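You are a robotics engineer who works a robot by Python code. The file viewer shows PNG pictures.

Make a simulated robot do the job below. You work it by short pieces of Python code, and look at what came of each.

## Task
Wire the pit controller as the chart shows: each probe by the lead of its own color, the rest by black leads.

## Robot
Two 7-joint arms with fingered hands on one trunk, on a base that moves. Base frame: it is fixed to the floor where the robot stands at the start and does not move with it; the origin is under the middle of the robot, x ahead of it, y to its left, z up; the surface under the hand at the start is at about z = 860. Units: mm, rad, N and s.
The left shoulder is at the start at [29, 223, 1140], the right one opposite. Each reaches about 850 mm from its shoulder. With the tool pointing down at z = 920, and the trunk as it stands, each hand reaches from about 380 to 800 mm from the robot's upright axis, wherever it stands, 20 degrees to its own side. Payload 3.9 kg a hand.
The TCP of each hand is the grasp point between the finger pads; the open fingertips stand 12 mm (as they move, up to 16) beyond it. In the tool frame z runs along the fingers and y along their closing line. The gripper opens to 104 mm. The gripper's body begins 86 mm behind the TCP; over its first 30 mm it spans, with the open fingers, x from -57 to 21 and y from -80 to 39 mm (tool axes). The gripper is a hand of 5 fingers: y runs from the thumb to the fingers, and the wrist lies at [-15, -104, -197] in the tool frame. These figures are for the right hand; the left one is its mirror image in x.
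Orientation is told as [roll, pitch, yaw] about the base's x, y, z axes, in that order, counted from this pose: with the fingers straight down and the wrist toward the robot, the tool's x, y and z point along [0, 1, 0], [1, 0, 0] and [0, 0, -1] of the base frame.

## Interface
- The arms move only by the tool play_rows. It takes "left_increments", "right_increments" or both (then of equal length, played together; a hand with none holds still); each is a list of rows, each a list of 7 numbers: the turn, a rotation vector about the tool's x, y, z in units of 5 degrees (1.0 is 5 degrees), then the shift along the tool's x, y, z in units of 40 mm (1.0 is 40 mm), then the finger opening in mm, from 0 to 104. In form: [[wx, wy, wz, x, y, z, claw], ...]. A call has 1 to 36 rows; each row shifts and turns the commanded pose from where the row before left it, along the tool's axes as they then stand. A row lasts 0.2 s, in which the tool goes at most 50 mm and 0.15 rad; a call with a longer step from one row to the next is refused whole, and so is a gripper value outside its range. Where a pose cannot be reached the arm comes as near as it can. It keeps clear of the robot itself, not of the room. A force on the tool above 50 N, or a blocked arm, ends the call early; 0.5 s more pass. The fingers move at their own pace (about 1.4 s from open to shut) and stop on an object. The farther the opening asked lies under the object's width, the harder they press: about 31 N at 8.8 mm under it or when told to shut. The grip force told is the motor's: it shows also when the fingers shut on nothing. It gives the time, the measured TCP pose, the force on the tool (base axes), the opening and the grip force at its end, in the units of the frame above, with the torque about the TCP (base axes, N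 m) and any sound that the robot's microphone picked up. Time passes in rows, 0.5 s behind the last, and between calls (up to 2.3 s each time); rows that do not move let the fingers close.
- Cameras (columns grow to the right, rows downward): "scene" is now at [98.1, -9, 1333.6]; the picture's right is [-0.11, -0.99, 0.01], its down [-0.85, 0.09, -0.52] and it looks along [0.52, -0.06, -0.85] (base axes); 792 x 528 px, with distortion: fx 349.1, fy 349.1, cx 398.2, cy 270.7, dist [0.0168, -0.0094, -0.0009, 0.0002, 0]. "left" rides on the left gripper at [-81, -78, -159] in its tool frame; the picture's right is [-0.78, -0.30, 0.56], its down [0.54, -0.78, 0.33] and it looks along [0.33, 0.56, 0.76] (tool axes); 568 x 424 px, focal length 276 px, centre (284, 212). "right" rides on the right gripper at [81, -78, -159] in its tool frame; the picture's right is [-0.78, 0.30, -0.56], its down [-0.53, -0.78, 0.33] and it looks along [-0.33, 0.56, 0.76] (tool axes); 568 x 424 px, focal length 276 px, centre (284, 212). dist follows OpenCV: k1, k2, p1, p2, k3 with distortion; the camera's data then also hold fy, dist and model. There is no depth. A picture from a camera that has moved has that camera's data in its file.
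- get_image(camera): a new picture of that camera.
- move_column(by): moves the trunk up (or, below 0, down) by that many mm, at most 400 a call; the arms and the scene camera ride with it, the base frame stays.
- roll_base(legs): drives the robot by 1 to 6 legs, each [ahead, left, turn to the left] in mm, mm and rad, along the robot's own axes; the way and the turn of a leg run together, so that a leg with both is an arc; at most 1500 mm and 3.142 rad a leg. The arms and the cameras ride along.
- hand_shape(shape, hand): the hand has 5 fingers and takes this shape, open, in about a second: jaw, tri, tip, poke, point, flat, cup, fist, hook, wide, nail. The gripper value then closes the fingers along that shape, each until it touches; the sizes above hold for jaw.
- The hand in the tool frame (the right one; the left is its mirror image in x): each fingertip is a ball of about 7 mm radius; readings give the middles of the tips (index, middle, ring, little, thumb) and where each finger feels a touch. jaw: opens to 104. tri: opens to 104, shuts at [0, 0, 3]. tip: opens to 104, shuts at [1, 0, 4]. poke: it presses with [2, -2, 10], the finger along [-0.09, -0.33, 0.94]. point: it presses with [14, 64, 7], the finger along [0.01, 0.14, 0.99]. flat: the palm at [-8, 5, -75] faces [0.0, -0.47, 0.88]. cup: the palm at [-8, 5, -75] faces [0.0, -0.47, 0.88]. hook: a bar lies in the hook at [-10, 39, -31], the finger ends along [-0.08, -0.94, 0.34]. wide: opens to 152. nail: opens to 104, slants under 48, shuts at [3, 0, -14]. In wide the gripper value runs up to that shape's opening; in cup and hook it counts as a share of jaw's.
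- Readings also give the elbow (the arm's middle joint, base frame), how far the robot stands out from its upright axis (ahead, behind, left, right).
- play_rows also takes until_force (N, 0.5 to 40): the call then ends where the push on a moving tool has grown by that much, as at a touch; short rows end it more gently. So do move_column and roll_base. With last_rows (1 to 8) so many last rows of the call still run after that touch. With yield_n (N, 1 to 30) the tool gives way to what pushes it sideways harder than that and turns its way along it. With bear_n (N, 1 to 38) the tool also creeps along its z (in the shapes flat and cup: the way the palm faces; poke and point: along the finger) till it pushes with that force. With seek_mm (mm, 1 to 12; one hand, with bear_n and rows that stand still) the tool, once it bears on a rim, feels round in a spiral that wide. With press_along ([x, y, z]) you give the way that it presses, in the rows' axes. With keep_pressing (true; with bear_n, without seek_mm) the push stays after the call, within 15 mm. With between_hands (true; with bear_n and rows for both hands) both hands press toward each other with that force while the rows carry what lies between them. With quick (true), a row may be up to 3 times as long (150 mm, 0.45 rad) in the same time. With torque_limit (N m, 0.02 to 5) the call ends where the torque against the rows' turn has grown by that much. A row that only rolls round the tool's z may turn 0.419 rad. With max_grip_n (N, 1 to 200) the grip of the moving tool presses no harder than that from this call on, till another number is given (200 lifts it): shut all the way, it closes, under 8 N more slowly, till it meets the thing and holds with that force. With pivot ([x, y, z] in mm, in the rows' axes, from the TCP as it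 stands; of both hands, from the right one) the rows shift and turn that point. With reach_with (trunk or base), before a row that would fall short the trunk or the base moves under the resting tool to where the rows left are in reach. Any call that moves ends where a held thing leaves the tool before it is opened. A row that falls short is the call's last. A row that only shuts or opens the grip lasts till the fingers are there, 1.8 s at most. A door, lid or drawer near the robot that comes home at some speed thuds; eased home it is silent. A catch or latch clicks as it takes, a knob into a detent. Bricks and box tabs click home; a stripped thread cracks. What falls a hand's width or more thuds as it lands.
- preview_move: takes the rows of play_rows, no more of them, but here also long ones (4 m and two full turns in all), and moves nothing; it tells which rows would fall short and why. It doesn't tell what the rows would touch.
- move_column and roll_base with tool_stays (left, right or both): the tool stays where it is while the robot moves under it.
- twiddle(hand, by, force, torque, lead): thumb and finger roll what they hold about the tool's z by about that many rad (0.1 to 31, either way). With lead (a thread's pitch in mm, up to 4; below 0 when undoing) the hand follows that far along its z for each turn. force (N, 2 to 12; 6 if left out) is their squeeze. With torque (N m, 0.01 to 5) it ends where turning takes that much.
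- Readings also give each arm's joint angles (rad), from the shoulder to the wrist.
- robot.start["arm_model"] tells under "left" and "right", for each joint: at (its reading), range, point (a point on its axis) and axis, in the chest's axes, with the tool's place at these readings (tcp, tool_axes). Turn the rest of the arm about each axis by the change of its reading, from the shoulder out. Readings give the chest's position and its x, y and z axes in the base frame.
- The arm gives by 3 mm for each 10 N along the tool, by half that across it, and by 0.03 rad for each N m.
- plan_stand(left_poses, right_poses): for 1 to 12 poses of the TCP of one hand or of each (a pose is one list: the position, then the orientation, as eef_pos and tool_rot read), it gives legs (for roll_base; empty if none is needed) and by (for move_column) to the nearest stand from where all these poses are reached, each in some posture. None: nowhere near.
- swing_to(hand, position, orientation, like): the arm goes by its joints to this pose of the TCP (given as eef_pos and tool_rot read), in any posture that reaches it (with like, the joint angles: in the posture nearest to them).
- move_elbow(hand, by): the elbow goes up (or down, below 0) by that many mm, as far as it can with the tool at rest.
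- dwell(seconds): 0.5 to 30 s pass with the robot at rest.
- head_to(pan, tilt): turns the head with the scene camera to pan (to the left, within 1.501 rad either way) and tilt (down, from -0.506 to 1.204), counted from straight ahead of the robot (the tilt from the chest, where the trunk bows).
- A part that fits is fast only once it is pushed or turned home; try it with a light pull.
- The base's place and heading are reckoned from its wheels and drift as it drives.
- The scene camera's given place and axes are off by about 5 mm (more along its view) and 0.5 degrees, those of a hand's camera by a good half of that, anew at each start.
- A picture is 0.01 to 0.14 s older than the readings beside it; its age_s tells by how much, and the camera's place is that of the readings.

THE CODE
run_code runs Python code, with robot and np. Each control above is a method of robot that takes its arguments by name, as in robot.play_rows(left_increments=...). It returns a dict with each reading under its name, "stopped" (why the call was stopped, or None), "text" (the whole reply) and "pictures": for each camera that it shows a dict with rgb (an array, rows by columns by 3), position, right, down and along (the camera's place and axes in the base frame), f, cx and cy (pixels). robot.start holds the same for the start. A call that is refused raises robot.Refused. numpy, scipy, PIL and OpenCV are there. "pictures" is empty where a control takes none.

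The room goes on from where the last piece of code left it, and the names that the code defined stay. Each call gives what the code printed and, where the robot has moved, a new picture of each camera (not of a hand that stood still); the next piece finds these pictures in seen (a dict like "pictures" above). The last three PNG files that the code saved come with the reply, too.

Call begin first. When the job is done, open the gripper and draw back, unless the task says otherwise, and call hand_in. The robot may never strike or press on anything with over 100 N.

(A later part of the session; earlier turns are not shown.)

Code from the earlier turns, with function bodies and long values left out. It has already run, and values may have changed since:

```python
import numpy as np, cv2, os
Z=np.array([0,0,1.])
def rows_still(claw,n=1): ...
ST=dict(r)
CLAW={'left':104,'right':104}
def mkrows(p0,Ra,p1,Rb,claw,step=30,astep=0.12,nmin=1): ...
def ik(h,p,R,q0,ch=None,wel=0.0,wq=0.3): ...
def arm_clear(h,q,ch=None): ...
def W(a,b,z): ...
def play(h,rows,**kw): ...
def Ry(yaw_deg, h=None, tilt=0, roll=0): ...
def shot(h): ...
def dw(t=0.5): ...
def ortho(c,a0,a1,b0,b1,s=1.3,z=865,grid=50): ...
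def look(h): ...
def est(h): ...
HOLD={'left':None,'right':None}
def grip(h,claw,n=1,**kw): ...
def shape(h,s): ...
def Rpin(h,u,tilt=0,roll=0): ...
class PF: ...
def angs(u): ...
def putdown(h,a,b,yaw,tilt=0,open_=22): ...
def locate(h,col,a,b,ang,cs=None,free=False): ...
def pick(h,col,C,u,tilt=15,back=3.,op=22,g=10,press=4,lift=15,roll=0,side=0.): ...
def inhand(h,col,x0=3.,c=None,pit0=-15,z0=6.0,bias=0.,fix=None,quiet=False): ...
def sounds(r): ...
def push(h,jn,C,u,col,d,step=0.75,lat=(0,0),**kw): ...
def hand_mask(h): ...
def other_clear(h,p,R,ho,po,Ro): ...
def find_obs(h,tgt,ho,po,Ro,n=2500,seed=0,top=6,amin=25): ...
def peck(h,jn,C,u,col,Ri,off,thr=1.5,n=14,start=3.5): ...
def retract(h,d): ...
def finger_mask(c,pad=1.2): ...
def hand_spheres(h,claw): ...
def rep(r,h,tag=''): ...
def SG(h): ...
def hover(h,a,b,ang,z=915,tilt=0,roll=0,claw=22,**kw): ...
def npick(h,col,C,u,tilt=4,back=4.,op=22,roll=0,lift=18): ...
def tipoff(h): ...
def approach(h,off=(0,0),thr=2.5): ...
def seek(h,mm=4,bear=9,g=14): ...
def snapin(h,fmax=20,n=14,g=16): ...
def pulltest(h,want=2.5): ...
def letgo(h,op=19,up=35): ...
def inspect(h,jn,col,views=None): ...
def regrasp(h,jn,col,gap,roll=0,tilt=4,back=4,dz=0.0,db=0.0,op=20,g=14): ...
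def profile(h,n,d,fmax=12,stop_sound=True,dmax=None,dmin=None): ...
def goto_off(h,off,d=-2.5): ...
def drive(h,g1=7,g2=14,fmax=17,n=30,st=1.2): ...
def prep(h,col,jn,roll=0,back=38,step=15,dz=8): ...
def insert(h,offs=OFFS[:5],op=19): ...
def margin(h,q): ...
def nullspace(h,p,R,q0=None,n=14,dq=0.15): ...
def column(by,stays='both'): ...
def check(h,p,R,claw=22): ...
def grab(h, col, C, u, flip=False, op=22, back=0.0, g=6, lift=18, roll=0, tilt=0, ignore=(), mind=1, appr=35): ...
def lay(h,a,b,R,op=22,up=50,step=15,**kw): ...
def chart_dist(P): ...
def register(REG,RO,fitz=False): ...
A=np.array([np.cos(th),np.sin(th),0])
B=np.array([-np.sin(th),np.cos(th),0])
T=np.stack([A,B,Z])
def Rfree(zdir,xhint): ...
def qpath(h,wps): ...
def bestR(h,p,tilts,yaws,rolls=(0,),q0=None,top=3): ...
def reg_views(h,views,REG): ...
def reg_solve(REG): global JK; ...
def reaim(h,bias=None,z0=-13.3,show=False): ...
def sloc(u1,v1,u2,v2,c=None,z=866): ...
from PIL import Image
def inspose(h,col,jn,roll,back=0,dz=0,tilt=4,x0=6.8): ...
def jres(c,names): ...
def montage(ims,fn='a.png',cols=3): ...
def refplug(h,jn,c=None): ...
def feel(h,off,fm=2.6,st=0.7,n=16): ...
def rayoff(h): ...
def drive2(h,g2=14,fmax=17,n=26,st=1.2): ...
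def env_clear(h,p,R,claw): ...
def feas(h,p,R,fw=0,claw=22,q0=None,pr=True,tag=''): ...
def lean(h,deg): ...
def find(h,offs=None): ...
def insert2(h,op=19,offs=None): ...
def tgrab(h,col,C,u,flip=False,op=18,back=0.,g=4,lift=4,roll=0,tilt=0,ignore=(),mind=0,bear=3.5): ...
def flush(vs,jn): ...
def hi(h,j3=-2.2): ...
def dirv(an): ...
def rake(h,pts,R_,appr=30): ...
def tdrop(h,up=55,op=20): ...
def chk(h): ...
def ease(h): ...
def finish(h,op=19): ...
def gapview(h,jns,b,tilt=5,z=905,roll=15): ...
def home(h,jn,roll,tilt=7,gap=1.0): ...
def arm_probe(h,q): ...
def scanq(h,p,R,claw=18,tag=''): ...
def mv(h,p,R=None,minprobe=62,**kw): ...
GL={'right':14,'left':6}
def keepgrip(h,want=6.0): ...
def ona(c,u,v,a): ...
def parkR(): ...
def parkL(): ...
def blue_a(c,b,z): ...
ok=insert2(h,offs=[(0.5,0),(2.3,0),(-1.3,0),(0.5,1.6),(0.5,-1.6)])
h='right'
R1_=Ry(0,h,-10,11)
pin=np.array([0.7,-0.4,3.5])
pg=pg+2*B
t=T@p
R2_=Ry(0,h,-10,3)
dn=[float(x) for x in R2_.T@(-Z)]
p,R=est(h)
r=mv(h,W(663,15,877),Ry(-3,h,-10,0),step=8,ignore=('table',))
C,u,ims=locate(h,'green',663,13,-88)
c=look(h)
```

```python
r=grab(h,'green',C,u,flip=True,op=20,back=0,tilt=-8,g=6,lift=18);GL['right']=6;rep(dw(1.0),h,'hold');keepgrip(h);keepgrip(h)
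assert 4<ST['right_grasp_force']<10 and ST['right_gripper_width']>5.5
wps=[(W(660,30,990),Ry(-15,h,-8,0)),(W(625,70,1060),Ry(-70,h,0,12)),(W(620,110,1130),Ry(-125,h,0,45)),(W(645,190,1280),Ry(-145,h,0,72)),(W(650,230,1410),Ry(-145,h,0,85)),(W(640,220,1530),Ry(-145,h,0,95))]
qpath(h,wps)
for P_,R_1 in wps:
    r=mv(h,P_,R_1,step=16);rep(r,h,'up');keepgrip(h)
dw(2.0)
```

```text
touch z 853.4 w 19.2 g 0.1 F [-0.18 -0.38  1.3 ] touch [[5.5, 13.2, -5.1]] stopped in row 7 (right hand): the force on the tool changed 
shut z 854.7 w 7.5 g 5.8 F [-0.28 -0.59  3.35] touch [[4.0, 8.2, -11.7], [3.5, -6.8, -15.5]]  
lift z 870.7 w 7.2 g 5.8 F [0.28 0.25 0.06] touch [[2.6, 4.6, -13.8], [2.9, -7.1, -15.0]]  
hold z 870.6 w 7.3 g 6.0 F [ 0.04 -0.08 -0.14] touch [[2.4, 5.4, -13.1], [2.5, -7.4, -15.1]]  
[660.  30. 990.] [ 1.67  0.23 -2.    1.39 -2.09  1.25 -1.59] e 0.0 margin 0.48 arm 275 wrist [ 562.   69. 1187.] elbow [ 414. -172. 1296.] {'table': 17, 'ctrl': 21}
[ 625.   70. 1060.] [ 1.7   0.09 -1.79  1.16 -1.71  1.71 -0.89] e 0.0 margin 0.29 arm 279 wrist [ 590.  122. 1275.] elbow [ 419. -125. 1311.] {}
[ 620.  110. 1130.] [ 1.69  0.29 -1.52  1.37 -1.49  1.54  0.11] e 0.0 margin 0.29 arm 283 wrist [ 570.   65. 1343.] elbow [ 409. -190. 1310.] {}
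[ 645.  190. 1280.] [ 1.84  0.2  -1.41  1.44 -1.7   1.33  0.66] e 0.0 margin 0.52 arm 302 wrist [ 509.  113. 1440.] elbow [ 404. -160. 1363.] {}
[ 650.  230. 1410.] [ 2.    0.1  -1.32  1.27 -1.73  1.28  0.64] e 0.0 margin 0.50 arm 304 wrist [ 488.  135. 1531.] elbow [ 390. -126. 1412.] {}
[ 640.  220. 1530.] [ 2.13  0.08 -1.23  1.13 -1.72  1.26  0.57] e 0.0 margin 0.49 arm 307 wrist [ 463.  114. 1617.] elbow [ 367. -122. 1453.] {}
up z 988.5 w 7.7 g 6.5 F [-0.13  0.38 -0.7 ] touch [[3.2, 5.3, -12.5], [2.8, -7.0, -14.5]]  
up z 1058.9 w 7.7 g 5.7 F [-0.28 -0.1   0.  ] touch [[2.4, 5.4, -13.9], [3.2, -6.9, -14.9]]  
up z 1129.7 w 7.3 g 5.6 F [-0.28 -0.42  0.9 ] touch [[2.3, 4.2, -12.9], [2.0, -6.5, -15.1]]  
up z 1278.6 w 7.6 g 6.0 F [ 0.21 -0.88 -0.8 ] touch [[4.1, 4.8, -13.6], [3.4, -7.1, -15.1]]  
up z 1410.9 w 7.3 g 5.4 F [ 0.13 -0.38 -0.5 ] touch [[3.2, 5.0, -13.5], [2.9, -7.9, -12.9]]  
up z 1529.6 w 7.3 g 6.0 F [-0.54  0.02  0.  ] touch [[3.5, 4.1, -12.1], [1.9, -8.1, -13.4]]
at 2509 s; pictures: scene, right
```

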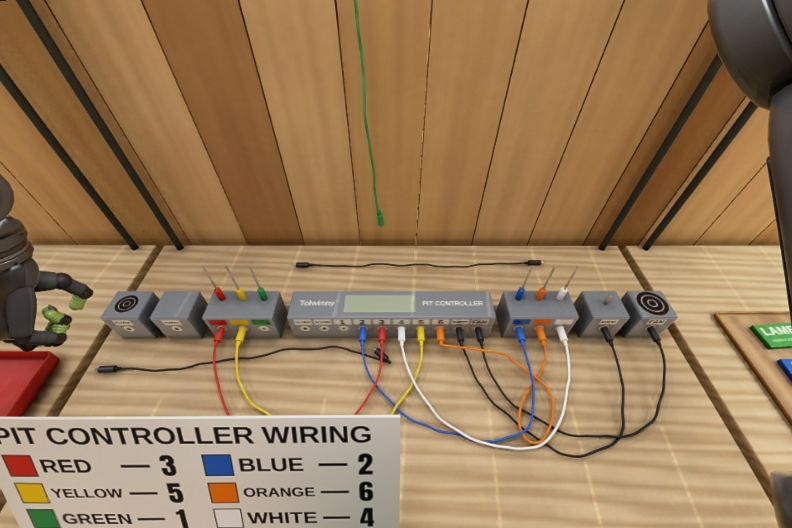

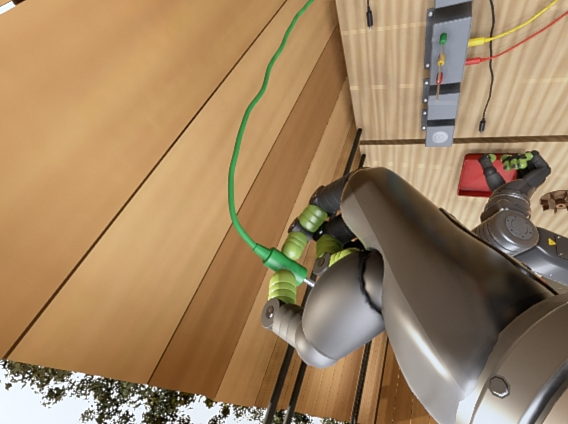

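```python
wps=[(W(500,250,1540),Ry(-142,h,0,95)),(W(400,340,1520),Ry(-136,h,0,93)),(W(385,385,1412),Ry(-130,h,0,85))]
qpath(h,wps)
for P_,R_1 in wps: mv(h,P_,R_1,step=8)
dw(3.0);s=shot('scene');p,R=est(h);print('model',T@(p+R@np.array([65,0,-14.])),ST['right_joint angles'])
Image.fromarray(s['rgb'][290:430,200:400]).resize((1000,700),Image.LANCZOS).save('s.png')
```

```text
[ 500.  250. 1540.] [ 2.23  0.11 -1.12  1.49 -1.7   1.42  0.89] e 0.0 margin 0.50 arm 314 wrist [ 329.  135. 1627.] elbow [ 346. -129. 1480.] {}
[ 400.  340. 1520.] [ 2.33 -0.1  -1.09  1.48 -1.67  1.43  1.05] e 0.0 margin 0.30 arm 314 wrist [ 244.  210. 1614.] elbow [ 322.  -60. 1501.] {}
[ 385.  385. 1412.] [ 2.2  -0.2  -1.19  1.58 -1.68  1.35  1.09] e 0.0 margin 0.20 arm 300 wrist [ 253.  251. 1533.] elbow [ 346.  -29. 1464.] {}
model [ 425.2   332.71 1413.24] [2.543, -0.12, -1.513, 1.576, -1.309, 0.97, 1.052]
at 2527 s; pictures: scene, right, s.png
```

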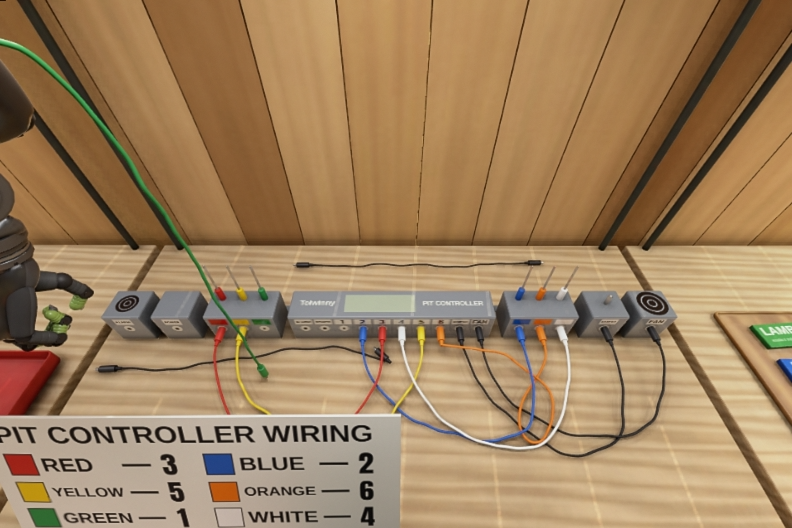

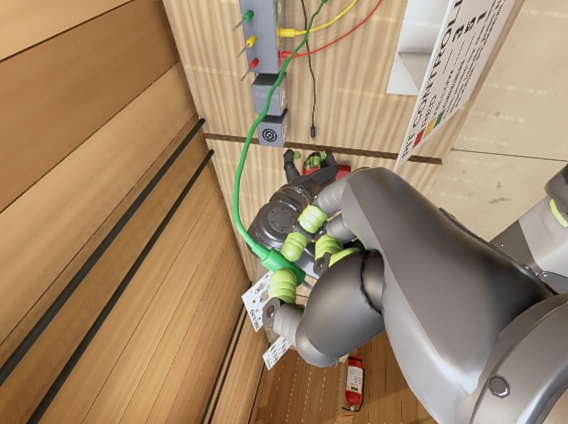

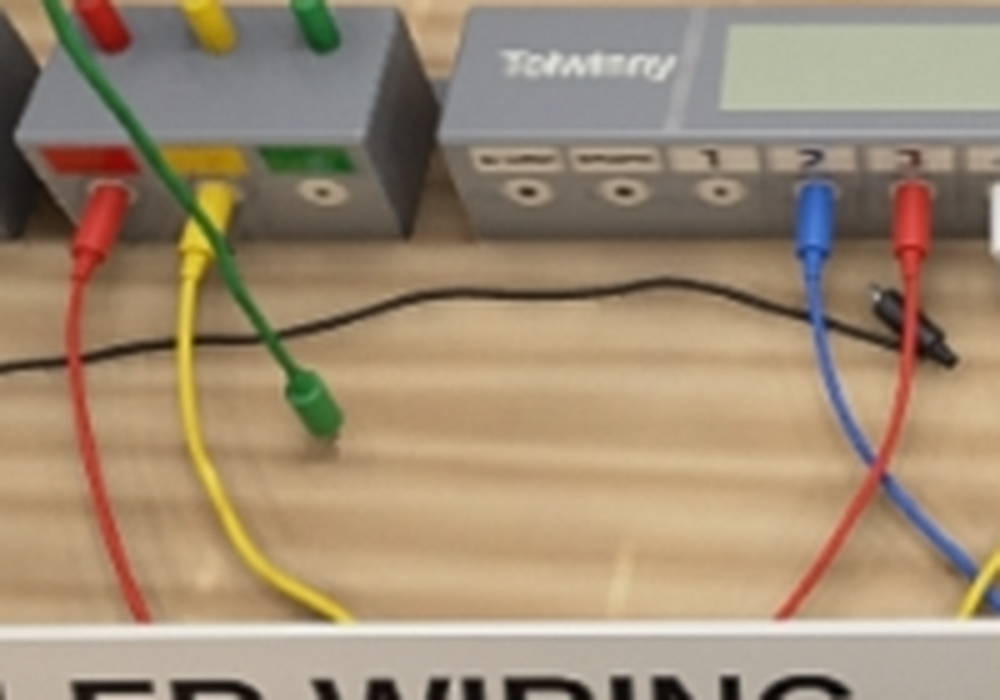

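```python
for P_,R_1 in [(W(375,335,1402),Ry(-132,h,0,85)),(W(372,275,1374),Ry(-135,h,0,82)),(W(372,205,1328),Ry(-138,h,0,78))]:
    r=mv(h,P_,R_1,step=8);keepgrip(h)
dw(1.0);s=shot('scene');Image.fromarray(s['rgb'][290:430,200:400]).resize((1000,700),Image.LANCZOS).save('s.png')
```

```text
at 2536 s; pictures: scene, right, s.png
```

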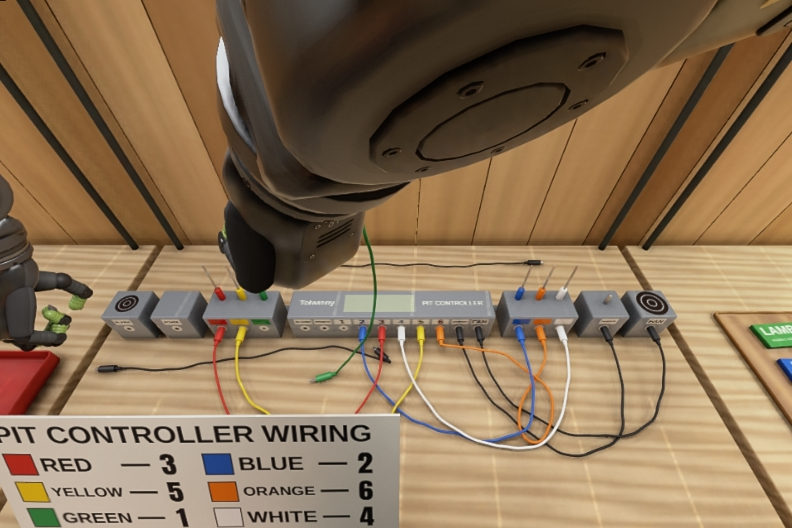

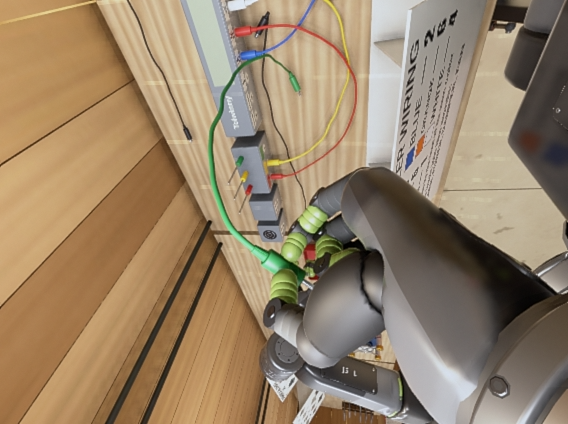

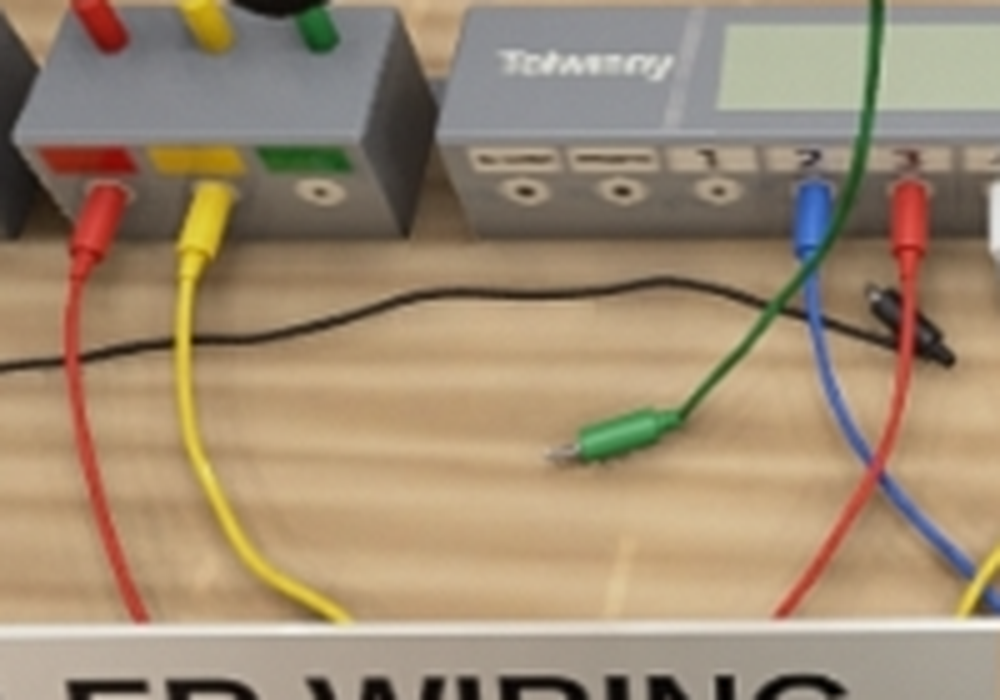

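```python
wps=[(W(378,105,1280),Ry(-143,h,0,70)),(W(378,0,1215),Ry(-140,h,0,55)),(W(372,-85,1115),Ry(-125,h,0,38)),(W(360,-130,1005),Ry(-112,h,0,20))]
qpath(h,wps)
for P_,R_1 in wps: r=mv(h,P_,R_1,step=12);keepgrip(h)
rep(r,h,'wait')
h='left';mv(h,W(425,340,1010),Ry(165,h,0,12));hi(h);mv(h,W(425,250,950),Ry(175,h,0,3));dw(0.5);c=look(h);Image.fromarray(ortho(c,330,530,100,400,3,863,20)).save('b.png')
```

```text
[ 378.  105. 1280.] [ 2.51  0.57 -1.67  2.38 -1.26  1.07  1.21] e 0.0 margin 0.13 arm 281 wrist [ 249.   27. 1446.] elbow [ 260. -271. 1502.] {}
[ 378.   -0. 1215.] [ 2.38  0.89 -1.78  2.45 -1.14  1.25  0.82] e 0.0 margin 0.06 arm 277 wrist [ 290.  -54. 1414.] elbow [ 243. -353. 1431.] {}
[ 372.  -85. 1115.] [ 2.2   1.08 -1.99  2.44 -1.28  1.43  0.32] e 0.0 margin 0.05 arm 270 wrist [ 337. -108. 1335.] elbow [ 231. -390. 1367.] {}
[ 360. -130. 1005.] [ 1.97  0.94 -2.22  2.38 -1.58  1.47  0.17] e 0.0 margin 0.07 arm 233 wrist [ 357.  -96. 1226.] elbow [ 283. -366. 1342.] {}
wait z 1003.4 w 5.6 g 6.2 F [-0.6  -0.11  0.9 ] touch [[1.9, 4.0, -9.2], [2.6, -7.3, -12.3]]
at 2553 s; pictures: scene, right, left, b.png
```

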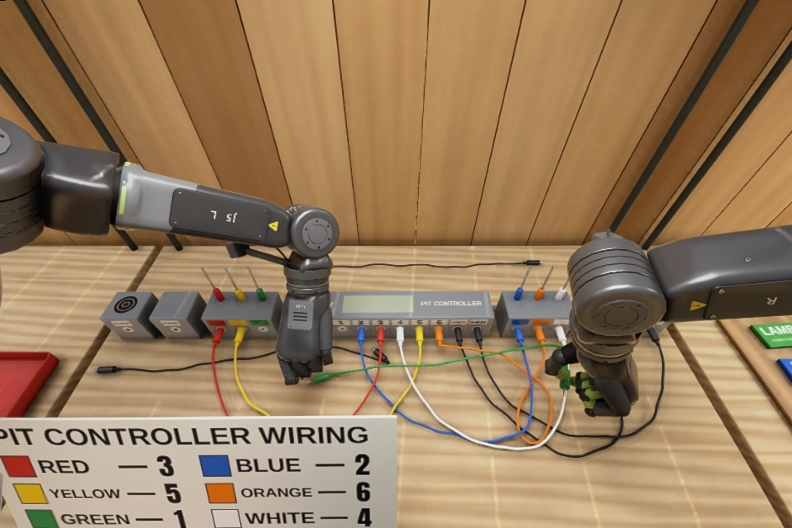

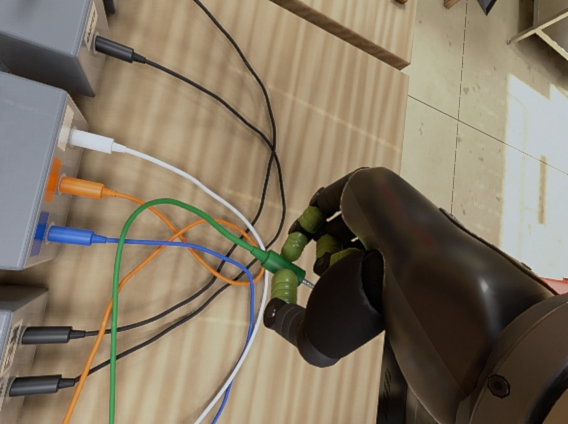

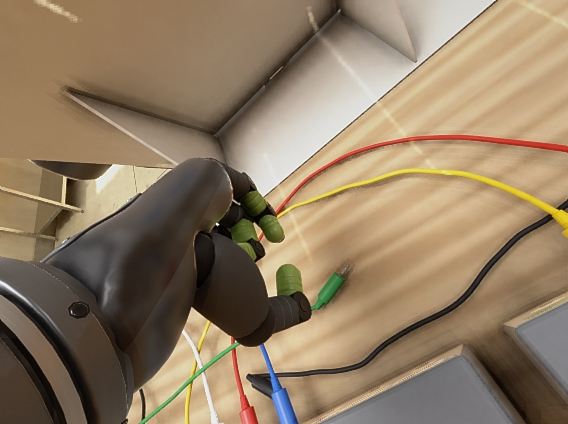

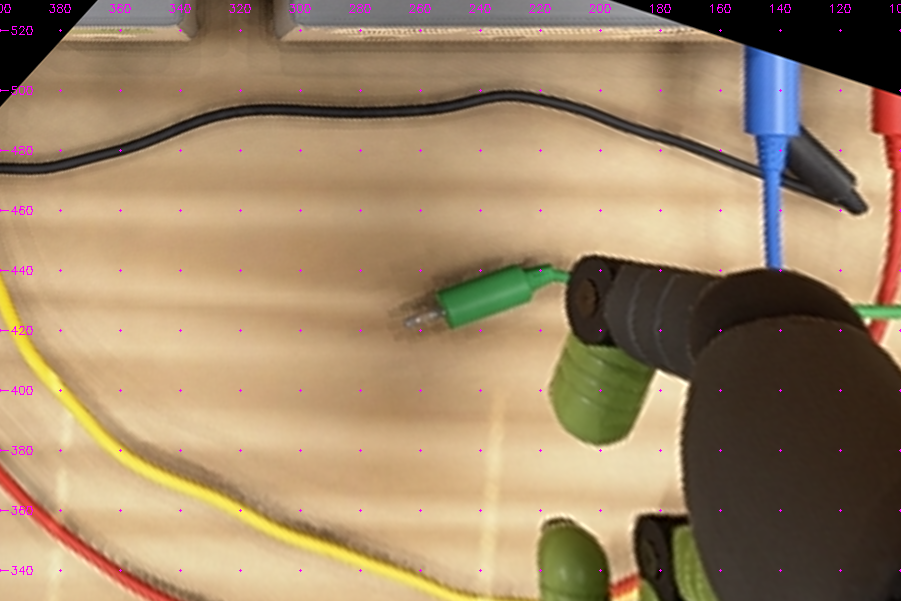

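```python
h='right'
feas(h,W(262,-70,853),Ry(-175,h,0),tag='lay')
qpath(h,[(W(310,-100,930),Ry(-150,h,0,5)),(W(262,-70,880),Ry(-175,h,0,0))])
r=mv(h,W(310,-100,930),Ry(-150,h,0,5),step=20,max_grip_n=4);rep(r,h,'down')
r=mv(h,W(262,-70,880),Ry(-175,h,0,0),step=20);rep(r,h,'down')
lay(h,262,-70,Ry(-175,h,0,0),up=55);dw(0.5);c=look(h);Image.fromarray(ortho(c,150,400,-220,80,3,863,20)).save('b.png')
```

```text
lay margin 0.45 arm 187 [ 0.99  0.77 -1.7   2.06 -1.58  1.53  1.21] {}
[ 310. -100.  930.] [ 1.68  0.66 -2.21  2.19 -1.37  1.39  0.87] e 0.0 margin 0.15 arm 179 wrist [ 378.  -43. 1136.] elbow [ 358. -304. 1289.] {}
[262. -70. 880.] [ 1.5   0.65 -2.22  2.12 -1.33  1.17  1.19] e 0.0 margin 0.34 arm 176 wrist [ 365.  -46. 1077.] elbow [ 358. -301. 1240.] {'table': 28}
down z 930.0 w 6.3 g 3.9 F [-0.25 -0.19  0.4 ] touch [[-0.1, 4.1, -8.6], [1.0, -6.6, -12.9]]  
down z 880.4 w 6.4 g 4.1 F [ 1.47 -0.54 -0.5 ] touch [[-0.3, 3.6, -8.4], [0.9, -7.2, -13.1]]
at 2564 s; pictures: scene, right, b.png
```

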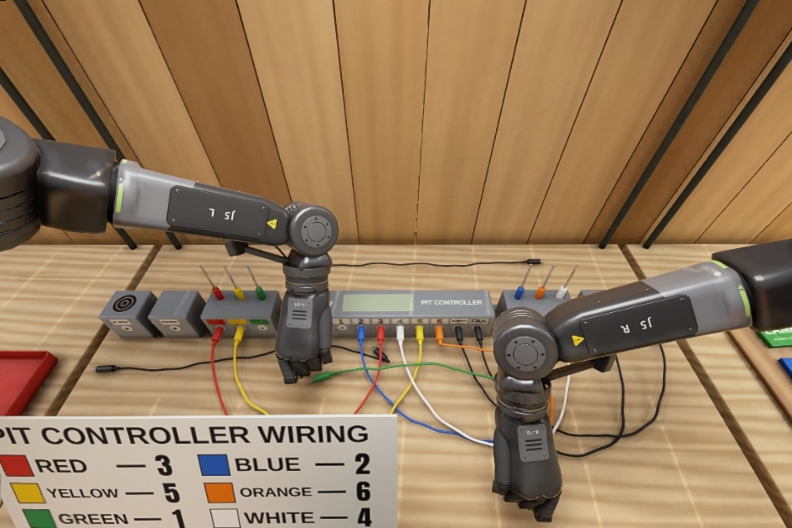

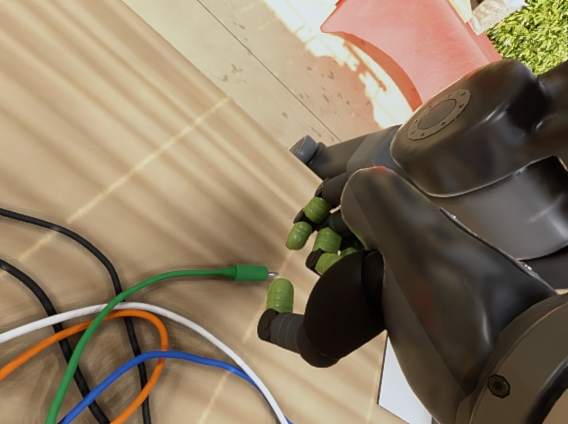

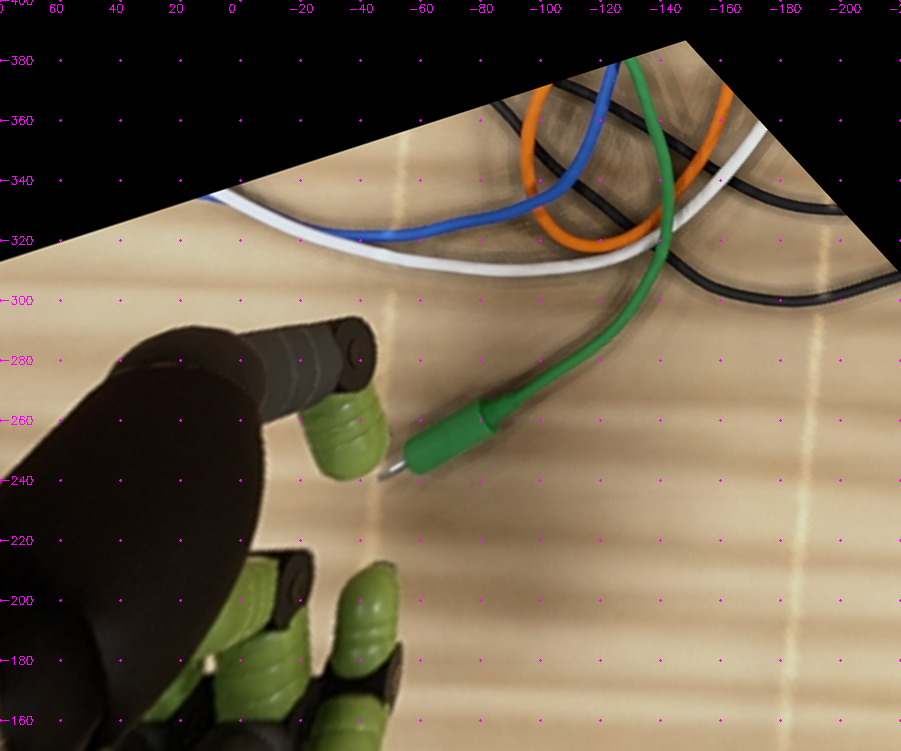

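```python
h='left';hover(h,431,238,110,z=920,mind=3);dw(0.5)
C,u,ims=locate(h,'green',431,238,110)
ims+=npick(h,'green',C,u,tilt=7,op=20);GL['left']=6;keepgrip(h)
for P_,R_1 in [(W(428,240,920),Ry(185,h,7,5)),(W(440,225,930),Ry(125,h,7,18)),(W(450,209,915),Ry(92,h,7,23))]: mv(h,P_,R_1,step=15);hi(h,-2.25)
im=prep(h,'green','c1',roll=23,back=34);print(ST['left_joint angles'],tipoff(h),arm_clear(h,ST['left_joint angles']),ST['left_grasp_force'],ST['left_touch']);im2=refplug(h,'c2');montage(ims+[im,im2]);lean(h,2);chk(h)
```

```text
plug [432.57 238.97 866.  ] ang 109.5 pitch 0.0 q 0.59
 refined [432.43 239.19 866.  ] ang 110.0 pitch 0.0 q 0.32
touch z 853.1 w 20.1 g 0.1 F [0.05 0.44 2.  ] touch [[1.7, -17.7, -6.5]] stopped in row 7 (left hand): the force on the tool changed  
shut z 853.4 w 7.9 g 5.7 F [-0.35 -0.29  2.3 ] touch [[-3.4, 6.7, -12.9], [-3.0, -6.9, -14.6]]  
lift z 869.7 w 6.7 g 5.6 F [ 0.6   0.05 -0.45] touch [[-4.2, 5.1, -13.1], [-3.0, -7.3, -14.2]]  
axis z in tool at pick -11.9
inhand C [ -7.45  -1.44 -12.65] yaw -3.1 pitch -8.4 (raw -8.4) tip [-34.61  -2.95  -8.66] scan [0.86 0.84 0.81 0.79 0.8  0.82 0.86]
flat raw pitch -8.9 (true -7.0)
inhand C [ -7.76  -1.74 -12.9 ] yaw -4.8 pitch -4.8 tip [-35.07  -4.03 -10.58] tries 2
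[1.653, 0.368, -2.239, 1.984, -1.881, 1.215, 0.157] [-34.33  -1.8   11.  ] 116.26647105104792 6.0 [[-4.1, 4.7, -14.3], None, None, None, [-3.0, -6.5, -15.0]]
c2 offset [ 0.42 -0.55 -0.  ] view [-0.03 -0.12 -0.99] q 0.83 axis [1.   0.01 0.01]
{'table': 24, 'ctrl': 22, 'plugs': 4} q [ 1.62  0.35 -2.2   1.81 -1.76  1.21  0.08] err 0.0 margin 0.37 arm 156
{'table': 24, 'ctrl': 4, 'plugs': 4} q [ 1.61  0.35 -2.19  1.75 -1.74  1.21  0.02] err 0.0 margin 0.38 arm 155
at 2583 s; pictures: scene, left, a.png
```

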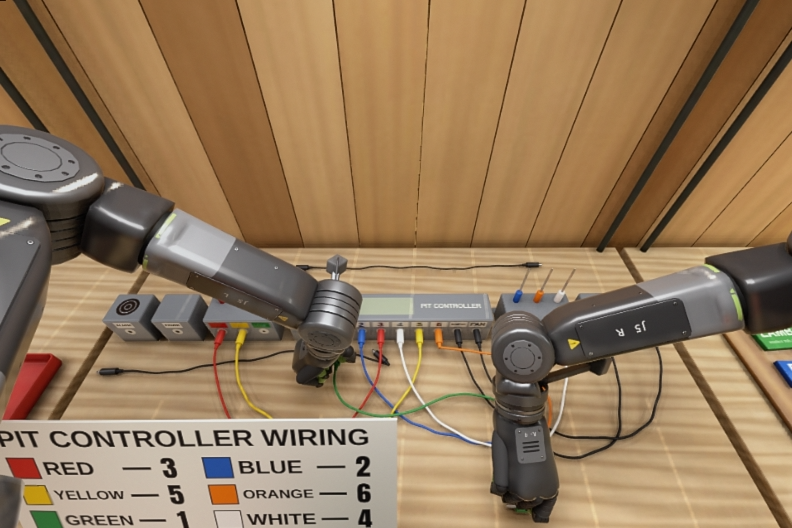

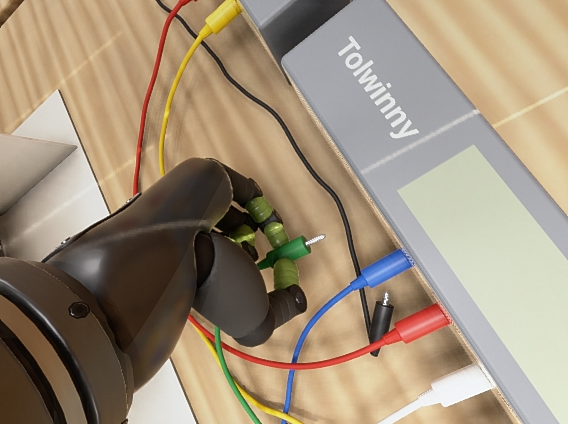

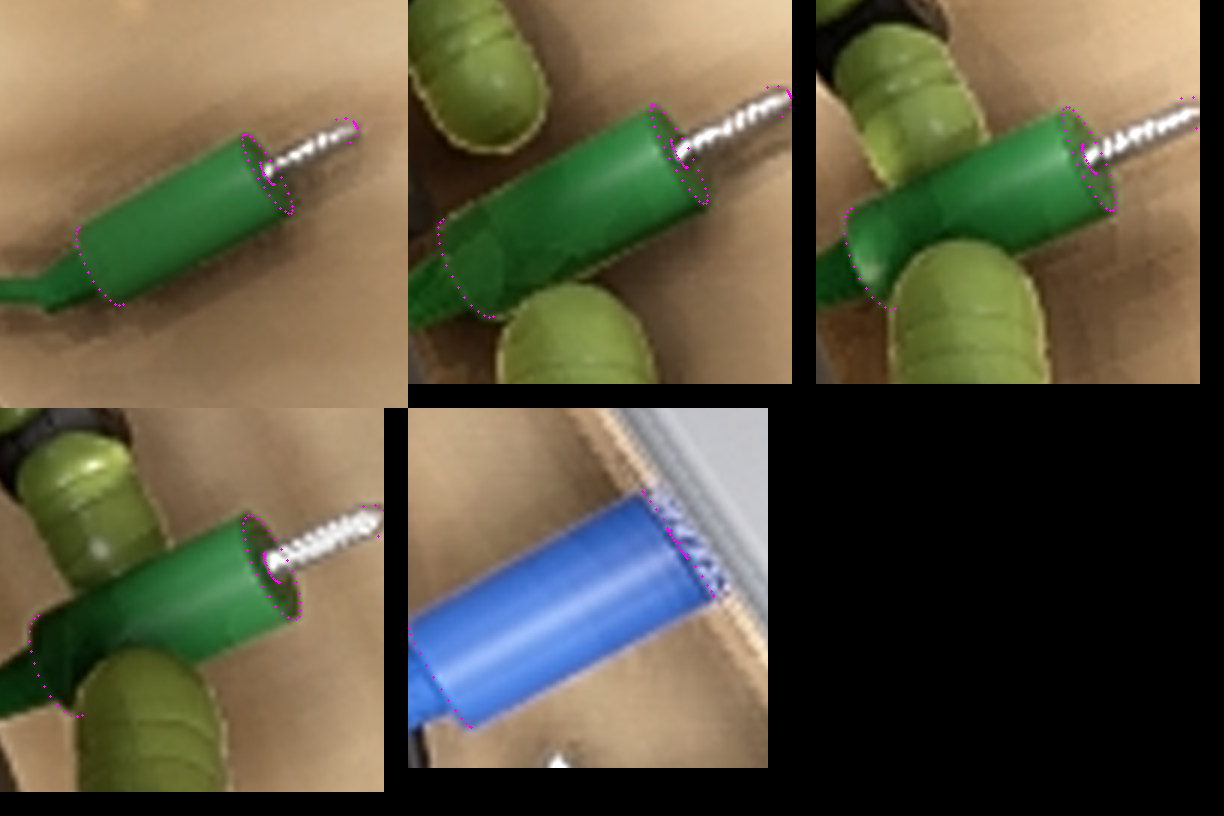

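```python
ok=insert2(h,offs=[(0.5,0),(2.3,0),(-1.3,0),(0.5,1.6),(0.5,-1.6)])
if ok:
    c,ims=gapview(h,['c1','c2','c3'],180,z=905);montage(ims);parkL()
```

```text
feel [-0.   1.5] at [1.1 0.6] -2.0:-0.2 -1.9:0.1 -0.6:0.3 -0.2:-0.0 0.6:-0.0 1.8:0.0 1.8:-0.0 2.5:0.6 2.6:1.2 2.7:1.6 3.3:2.4 4.1:3.3
snap 5.0:4.0 7.2:2.6 7.9:4.3(-1.0,1.2) 8.1:5.2 8.7:7.1(-0.4,1.0) 9.7:7.7 9.8:8.3(-0.9,0.6) 10.8:9.2 11.1:11.2(-0.6,0.9) 11.5:11.7(-0.8,0.7) 14.8:10.8 | tip [14.81  0.74  2.47] F [-10.76   0.24  -0.48] w 5.7 5.4 ['heard: snap'] 
15.5:8.8(-0.1,-0.4) 15.7:11.8(-0.1,0.2) 15.9:12.8(-0.6,1.0) 15.9:13.1(-0.9,0.7) | tip [15.94  0.6   1.08]
pull 15.6:-12.0 15.3:-9.2 15.0:-5.8 14.7:-4.1 14.1:-1.6 13.2:1.7 13.3:5.6 | tip [13.28  0.55  0.99] F [ 5.62 -1.59  0.16] 
SEATED c1 (array([13.24,  0.41,  0.85]), array([ 1.74, -0.77,  0.29]))
at 2633 s; pictures: scene, left, a.png
```

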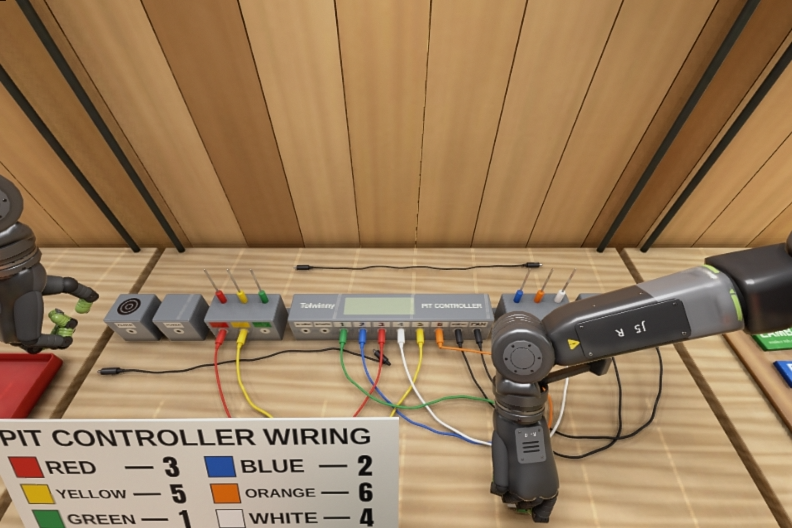

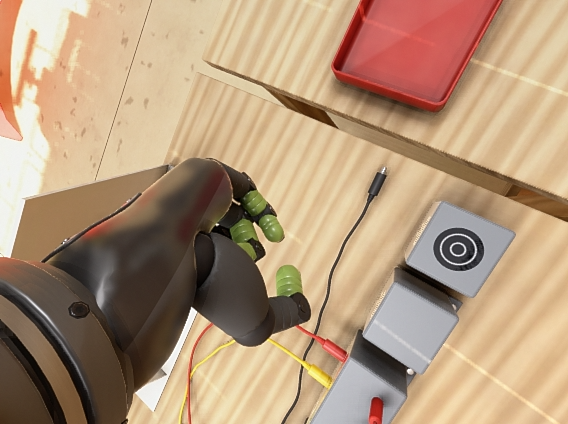

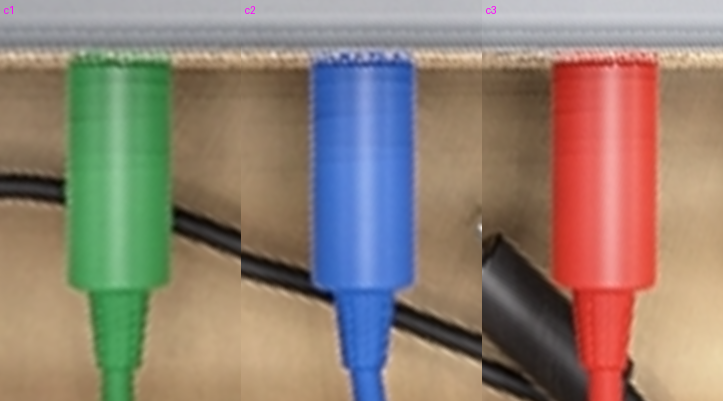

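```python
for bk in (32,0,-14): feas('left',*inspose('left','green','green',-19,bk,tilt=6),0,12,tag='green %d'%bk)
feas('right',W(422,268,853),Ry(-180,'right',-15),tag='lay')
h='right';mv(h,W(262,-92,922),Ry(-152,h,-12,0),claw=22);dw(0.5)
C,u,ims=locate(h,'green',255,-71,120);c=look(h);montage([ortho(c,180,400,-200,40,3,863,20)]+ims,'a.png',2);check(h,C+13*-Z,Rpin(h,-u,-15))
```

```text
green 32 margin 0.17 arm 127 [ 1.48  0.34 -2.3   1.78 -1.91  1.84  0.09] {}
green 0 margin 0.20 arm 132 [ 1.5   0.31 -2.3   1.67 -1.91  1.81 -0.01] {'plugs': 4}
green -14 margin 0.21 arm 133 [ 1.5   0.3  -2.3   1.62 -1.91  1.79 -0.05] {'ctrl': 11, 'boxL': 5, 'plugs': 4}
lay margin 0.14 arm 135 [ 1.05 -0.26 -1.5   0.75 -1.4   1.52  0.85] {}
plug [228.41 -51.65 866.  ] ang 158.9 pitch 0.0 q 0.19
 refined [229.65 -58.18 866.  ] ang 167.5 pitch 0.0 q 0.78
{'chart': 23, 'table': -1} q [ 1.37  0.31 -2.29  2.14 -1.64  1.48  0.44] err 0.0 margin 0.27 arm 84
at 2636 s; pictures: scene, right, a.png
```

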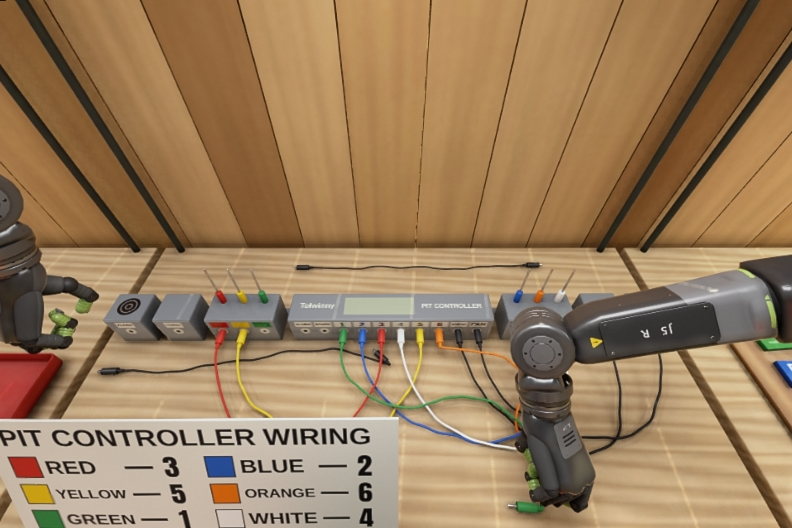

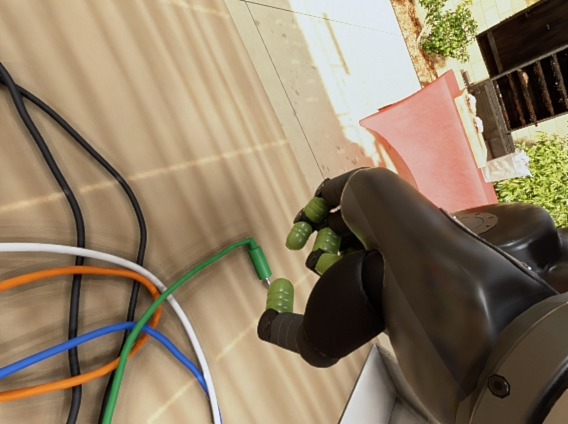

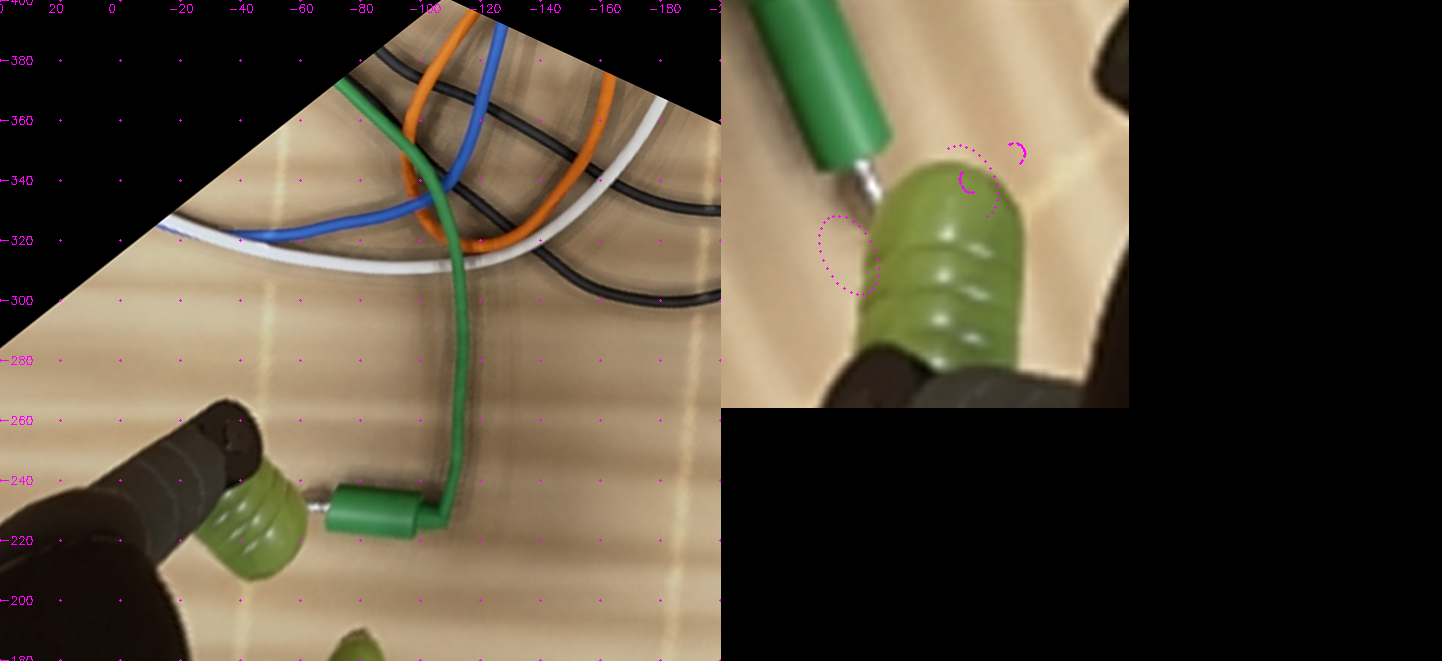

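```python
mv(h,W(228,-112,922),Ry(-187,h,-12,0));dw(0.5)
C,u,ims=locate(h,'green',231,-84,83);check(h,C+13*-Z,Rpin(h,-u,-15));montage(ims)
r=grab(h,'green',C,u,flip=True,op=20,back=0,tilt=-15,g=6,lift=18);GL['right']=6;rep(dw(0.5),h,'hold');keepgrip(h)
wps=[(W(240,-80,930),Ry(-187,h,-15,0)),(W(345,20,950),Ry(-190,h,-15,0)),(W(390,160,945),Ry(-190,h,-15,0)),(W(420,262,905),Ry(-188,h,-15,0))];qpath(h,wps)
```

```text
plug [232.99 -85.45 866.  ] ang 85.0 pitch 0.0 q 0.61
 refined [233.04 -86.73 866.  ] ang 83.5 pitch 0.0 q 0.34
{'table': -1} q [ 1.29  0.99 -2.15  2.15 -1.41  1.    0.95] err 0.0 margin 0.37 arm 239
touch z 855.2 w 20.7 g 0.1 F [-0.16 -0.16 -0.2 ] touch [[6.1, 12.1, -6.3]] stopped in row 8 (right hand): the force on the tool changed 
shut z 854.9 w 8.1 g 6.3 F [-0.36 -0.02  2.19] touch [[4.6, 8.1, -10.3], [3.0, -7.8, -15.0]]  
lift z 872.5 w 8.0 g 2.5 F [ 0.28 -0.42  0.19] touch [[2.4, 5.0, -13.6], [3.1, -6.5, -15.0]]  
hold z 872.4 w 8.0 g 3.0 F [ 0.02 -0.18 -0.32] touch [[2.8, 5.0, -14.1], [3.4, -7.3, -15.7]]  
regulate 12 z 872.4 w 7.1 g 5.3 F [-0.02 -0.06 -0.36] touch [[2.6, 5.2, -12.0], [3.1, -6.8, -14.0]]  
[240. -80. 930.] [ 1.45  1.08 -2.06  2.31 -1.29  1.15  1.06] e 0.0 margin 0.20 arm 224 wrist [ 339. -129. 1124.] elbow [ 256. -394. 1246.] {'table': 19}
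[345.  20. 950.] [ 1.47  0.68 -1.89  1.97 -1.06  1.16  1.14] e 0.0 margin 0.25 arm 182 wrist [ 442.  -34. 1144.] elbow [ 353. -307. 1244.] {}
[390. 160. 945.] [ 1.43  0.24 -1.82  1.59 -1.    1.17  1.21] e 0.0 margin 0.60 arm 166 wrist [ 487.  106. 1139.] elbow [ 410. -175. 1225.] {}
[420. 262. 905.] [ 1.32 -0.13 -1.8   1.06 -0.98  1.26  1.06] e 0.0 margin 0.27 arm 175 wrist [ 518.  211. 1099.] elbow [ 403.  -54. 1190.] {'plugs': 36}
at 2648 s; pictures: scene, right, a.png
```

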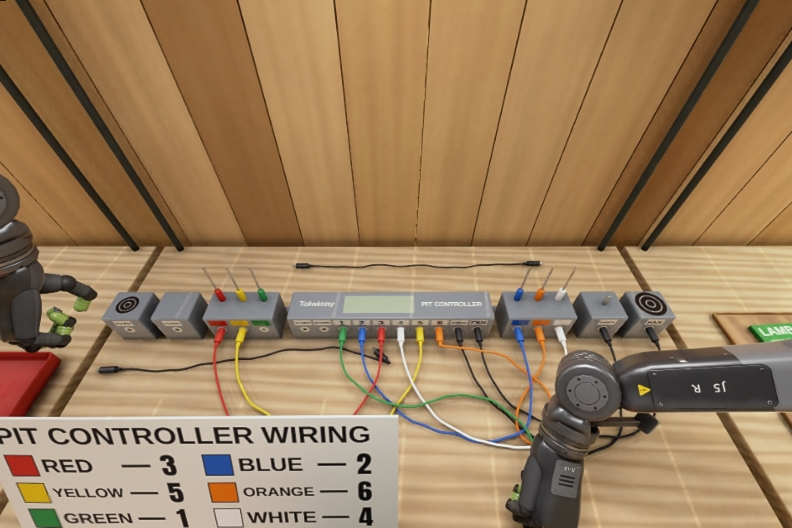

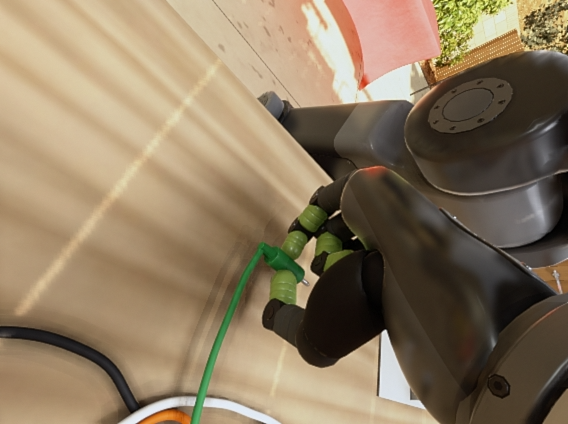

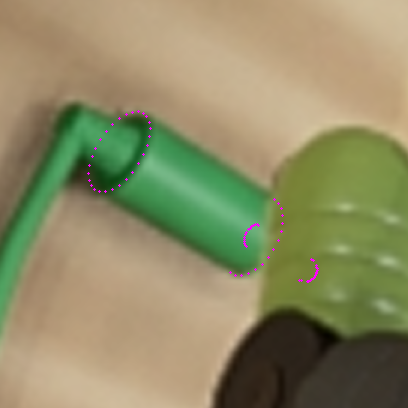

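```python
r=play(h,rows_still(0,2),max_grip_n=8);rep(r,h,'eased')
for P_,R_1 in [(W(245,-75,905),Ry(-187,h,-15,0)),(W(340,15,915),Ry(-192,h,-15,0)),(W(385,160,920),Ry(-195,h,-15,0)),(W(416,270,895),Ry(-195,h,-15,0))]:
    r=mv(h,P_,R_1,step=16);rep(r,h,'carry')
lay(h,418,274,Ry(-195,h,-15,0),up=60,mind=2);grip(h,22,1,max_grip_n=6);GL['right']=6;print(ST['right_joint angles'],arm_clear(h,ST['right_joint angles']))
parkR()
h='left';mv(h,W(420,340,1010),Ry(165,h,0,12));hi(h);mv(h,W(415,265,945),Ry(160,h,0,3));dw(0.5);c=look(h);Image.fromarray(ortho(c,280,530,100,420,3,863,20)).save('b.png')
```

```text
eased z 872.4 w 7.5 g 3.8 F [ 0.02  0.16 -0.17] touch [[2.8, 5.0, -12.9], [2.8, -7.3, -14.0]]  
carry z 904.6 w 7.5 g 3.5 F [-0.14  0.69  0.7 ] touch [[4.1, 4.9, -13.2], [2.5, -7.5, -14.2]]  
carry z 914.0 w 7.4 g 3.7 F [-0.71 -0.68  0.6 ] touch [[2.5, 5.0, -12.7], [3.5, -6.9, -13.8]]  
carry z 918.6 w 7.4 g 3.7 F [0.22 0.29 0.4 ] touch [[3.7, 4.9, -13.5], [2.4, -6.8, -13.7]]  
carry z 894.0 w 7.4 g 3.9 F [-0.26  0.12  0.2 ] touch [[3.1, 5.1, -13.0], [2.5, -7.2, -13.5]]  
[1.211, -0.082, -1.592, 1.154, -1.206, 1.295, 1.269] 176.06701574326286
at 2677 s; pictures: scene, right, left, b.png
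```

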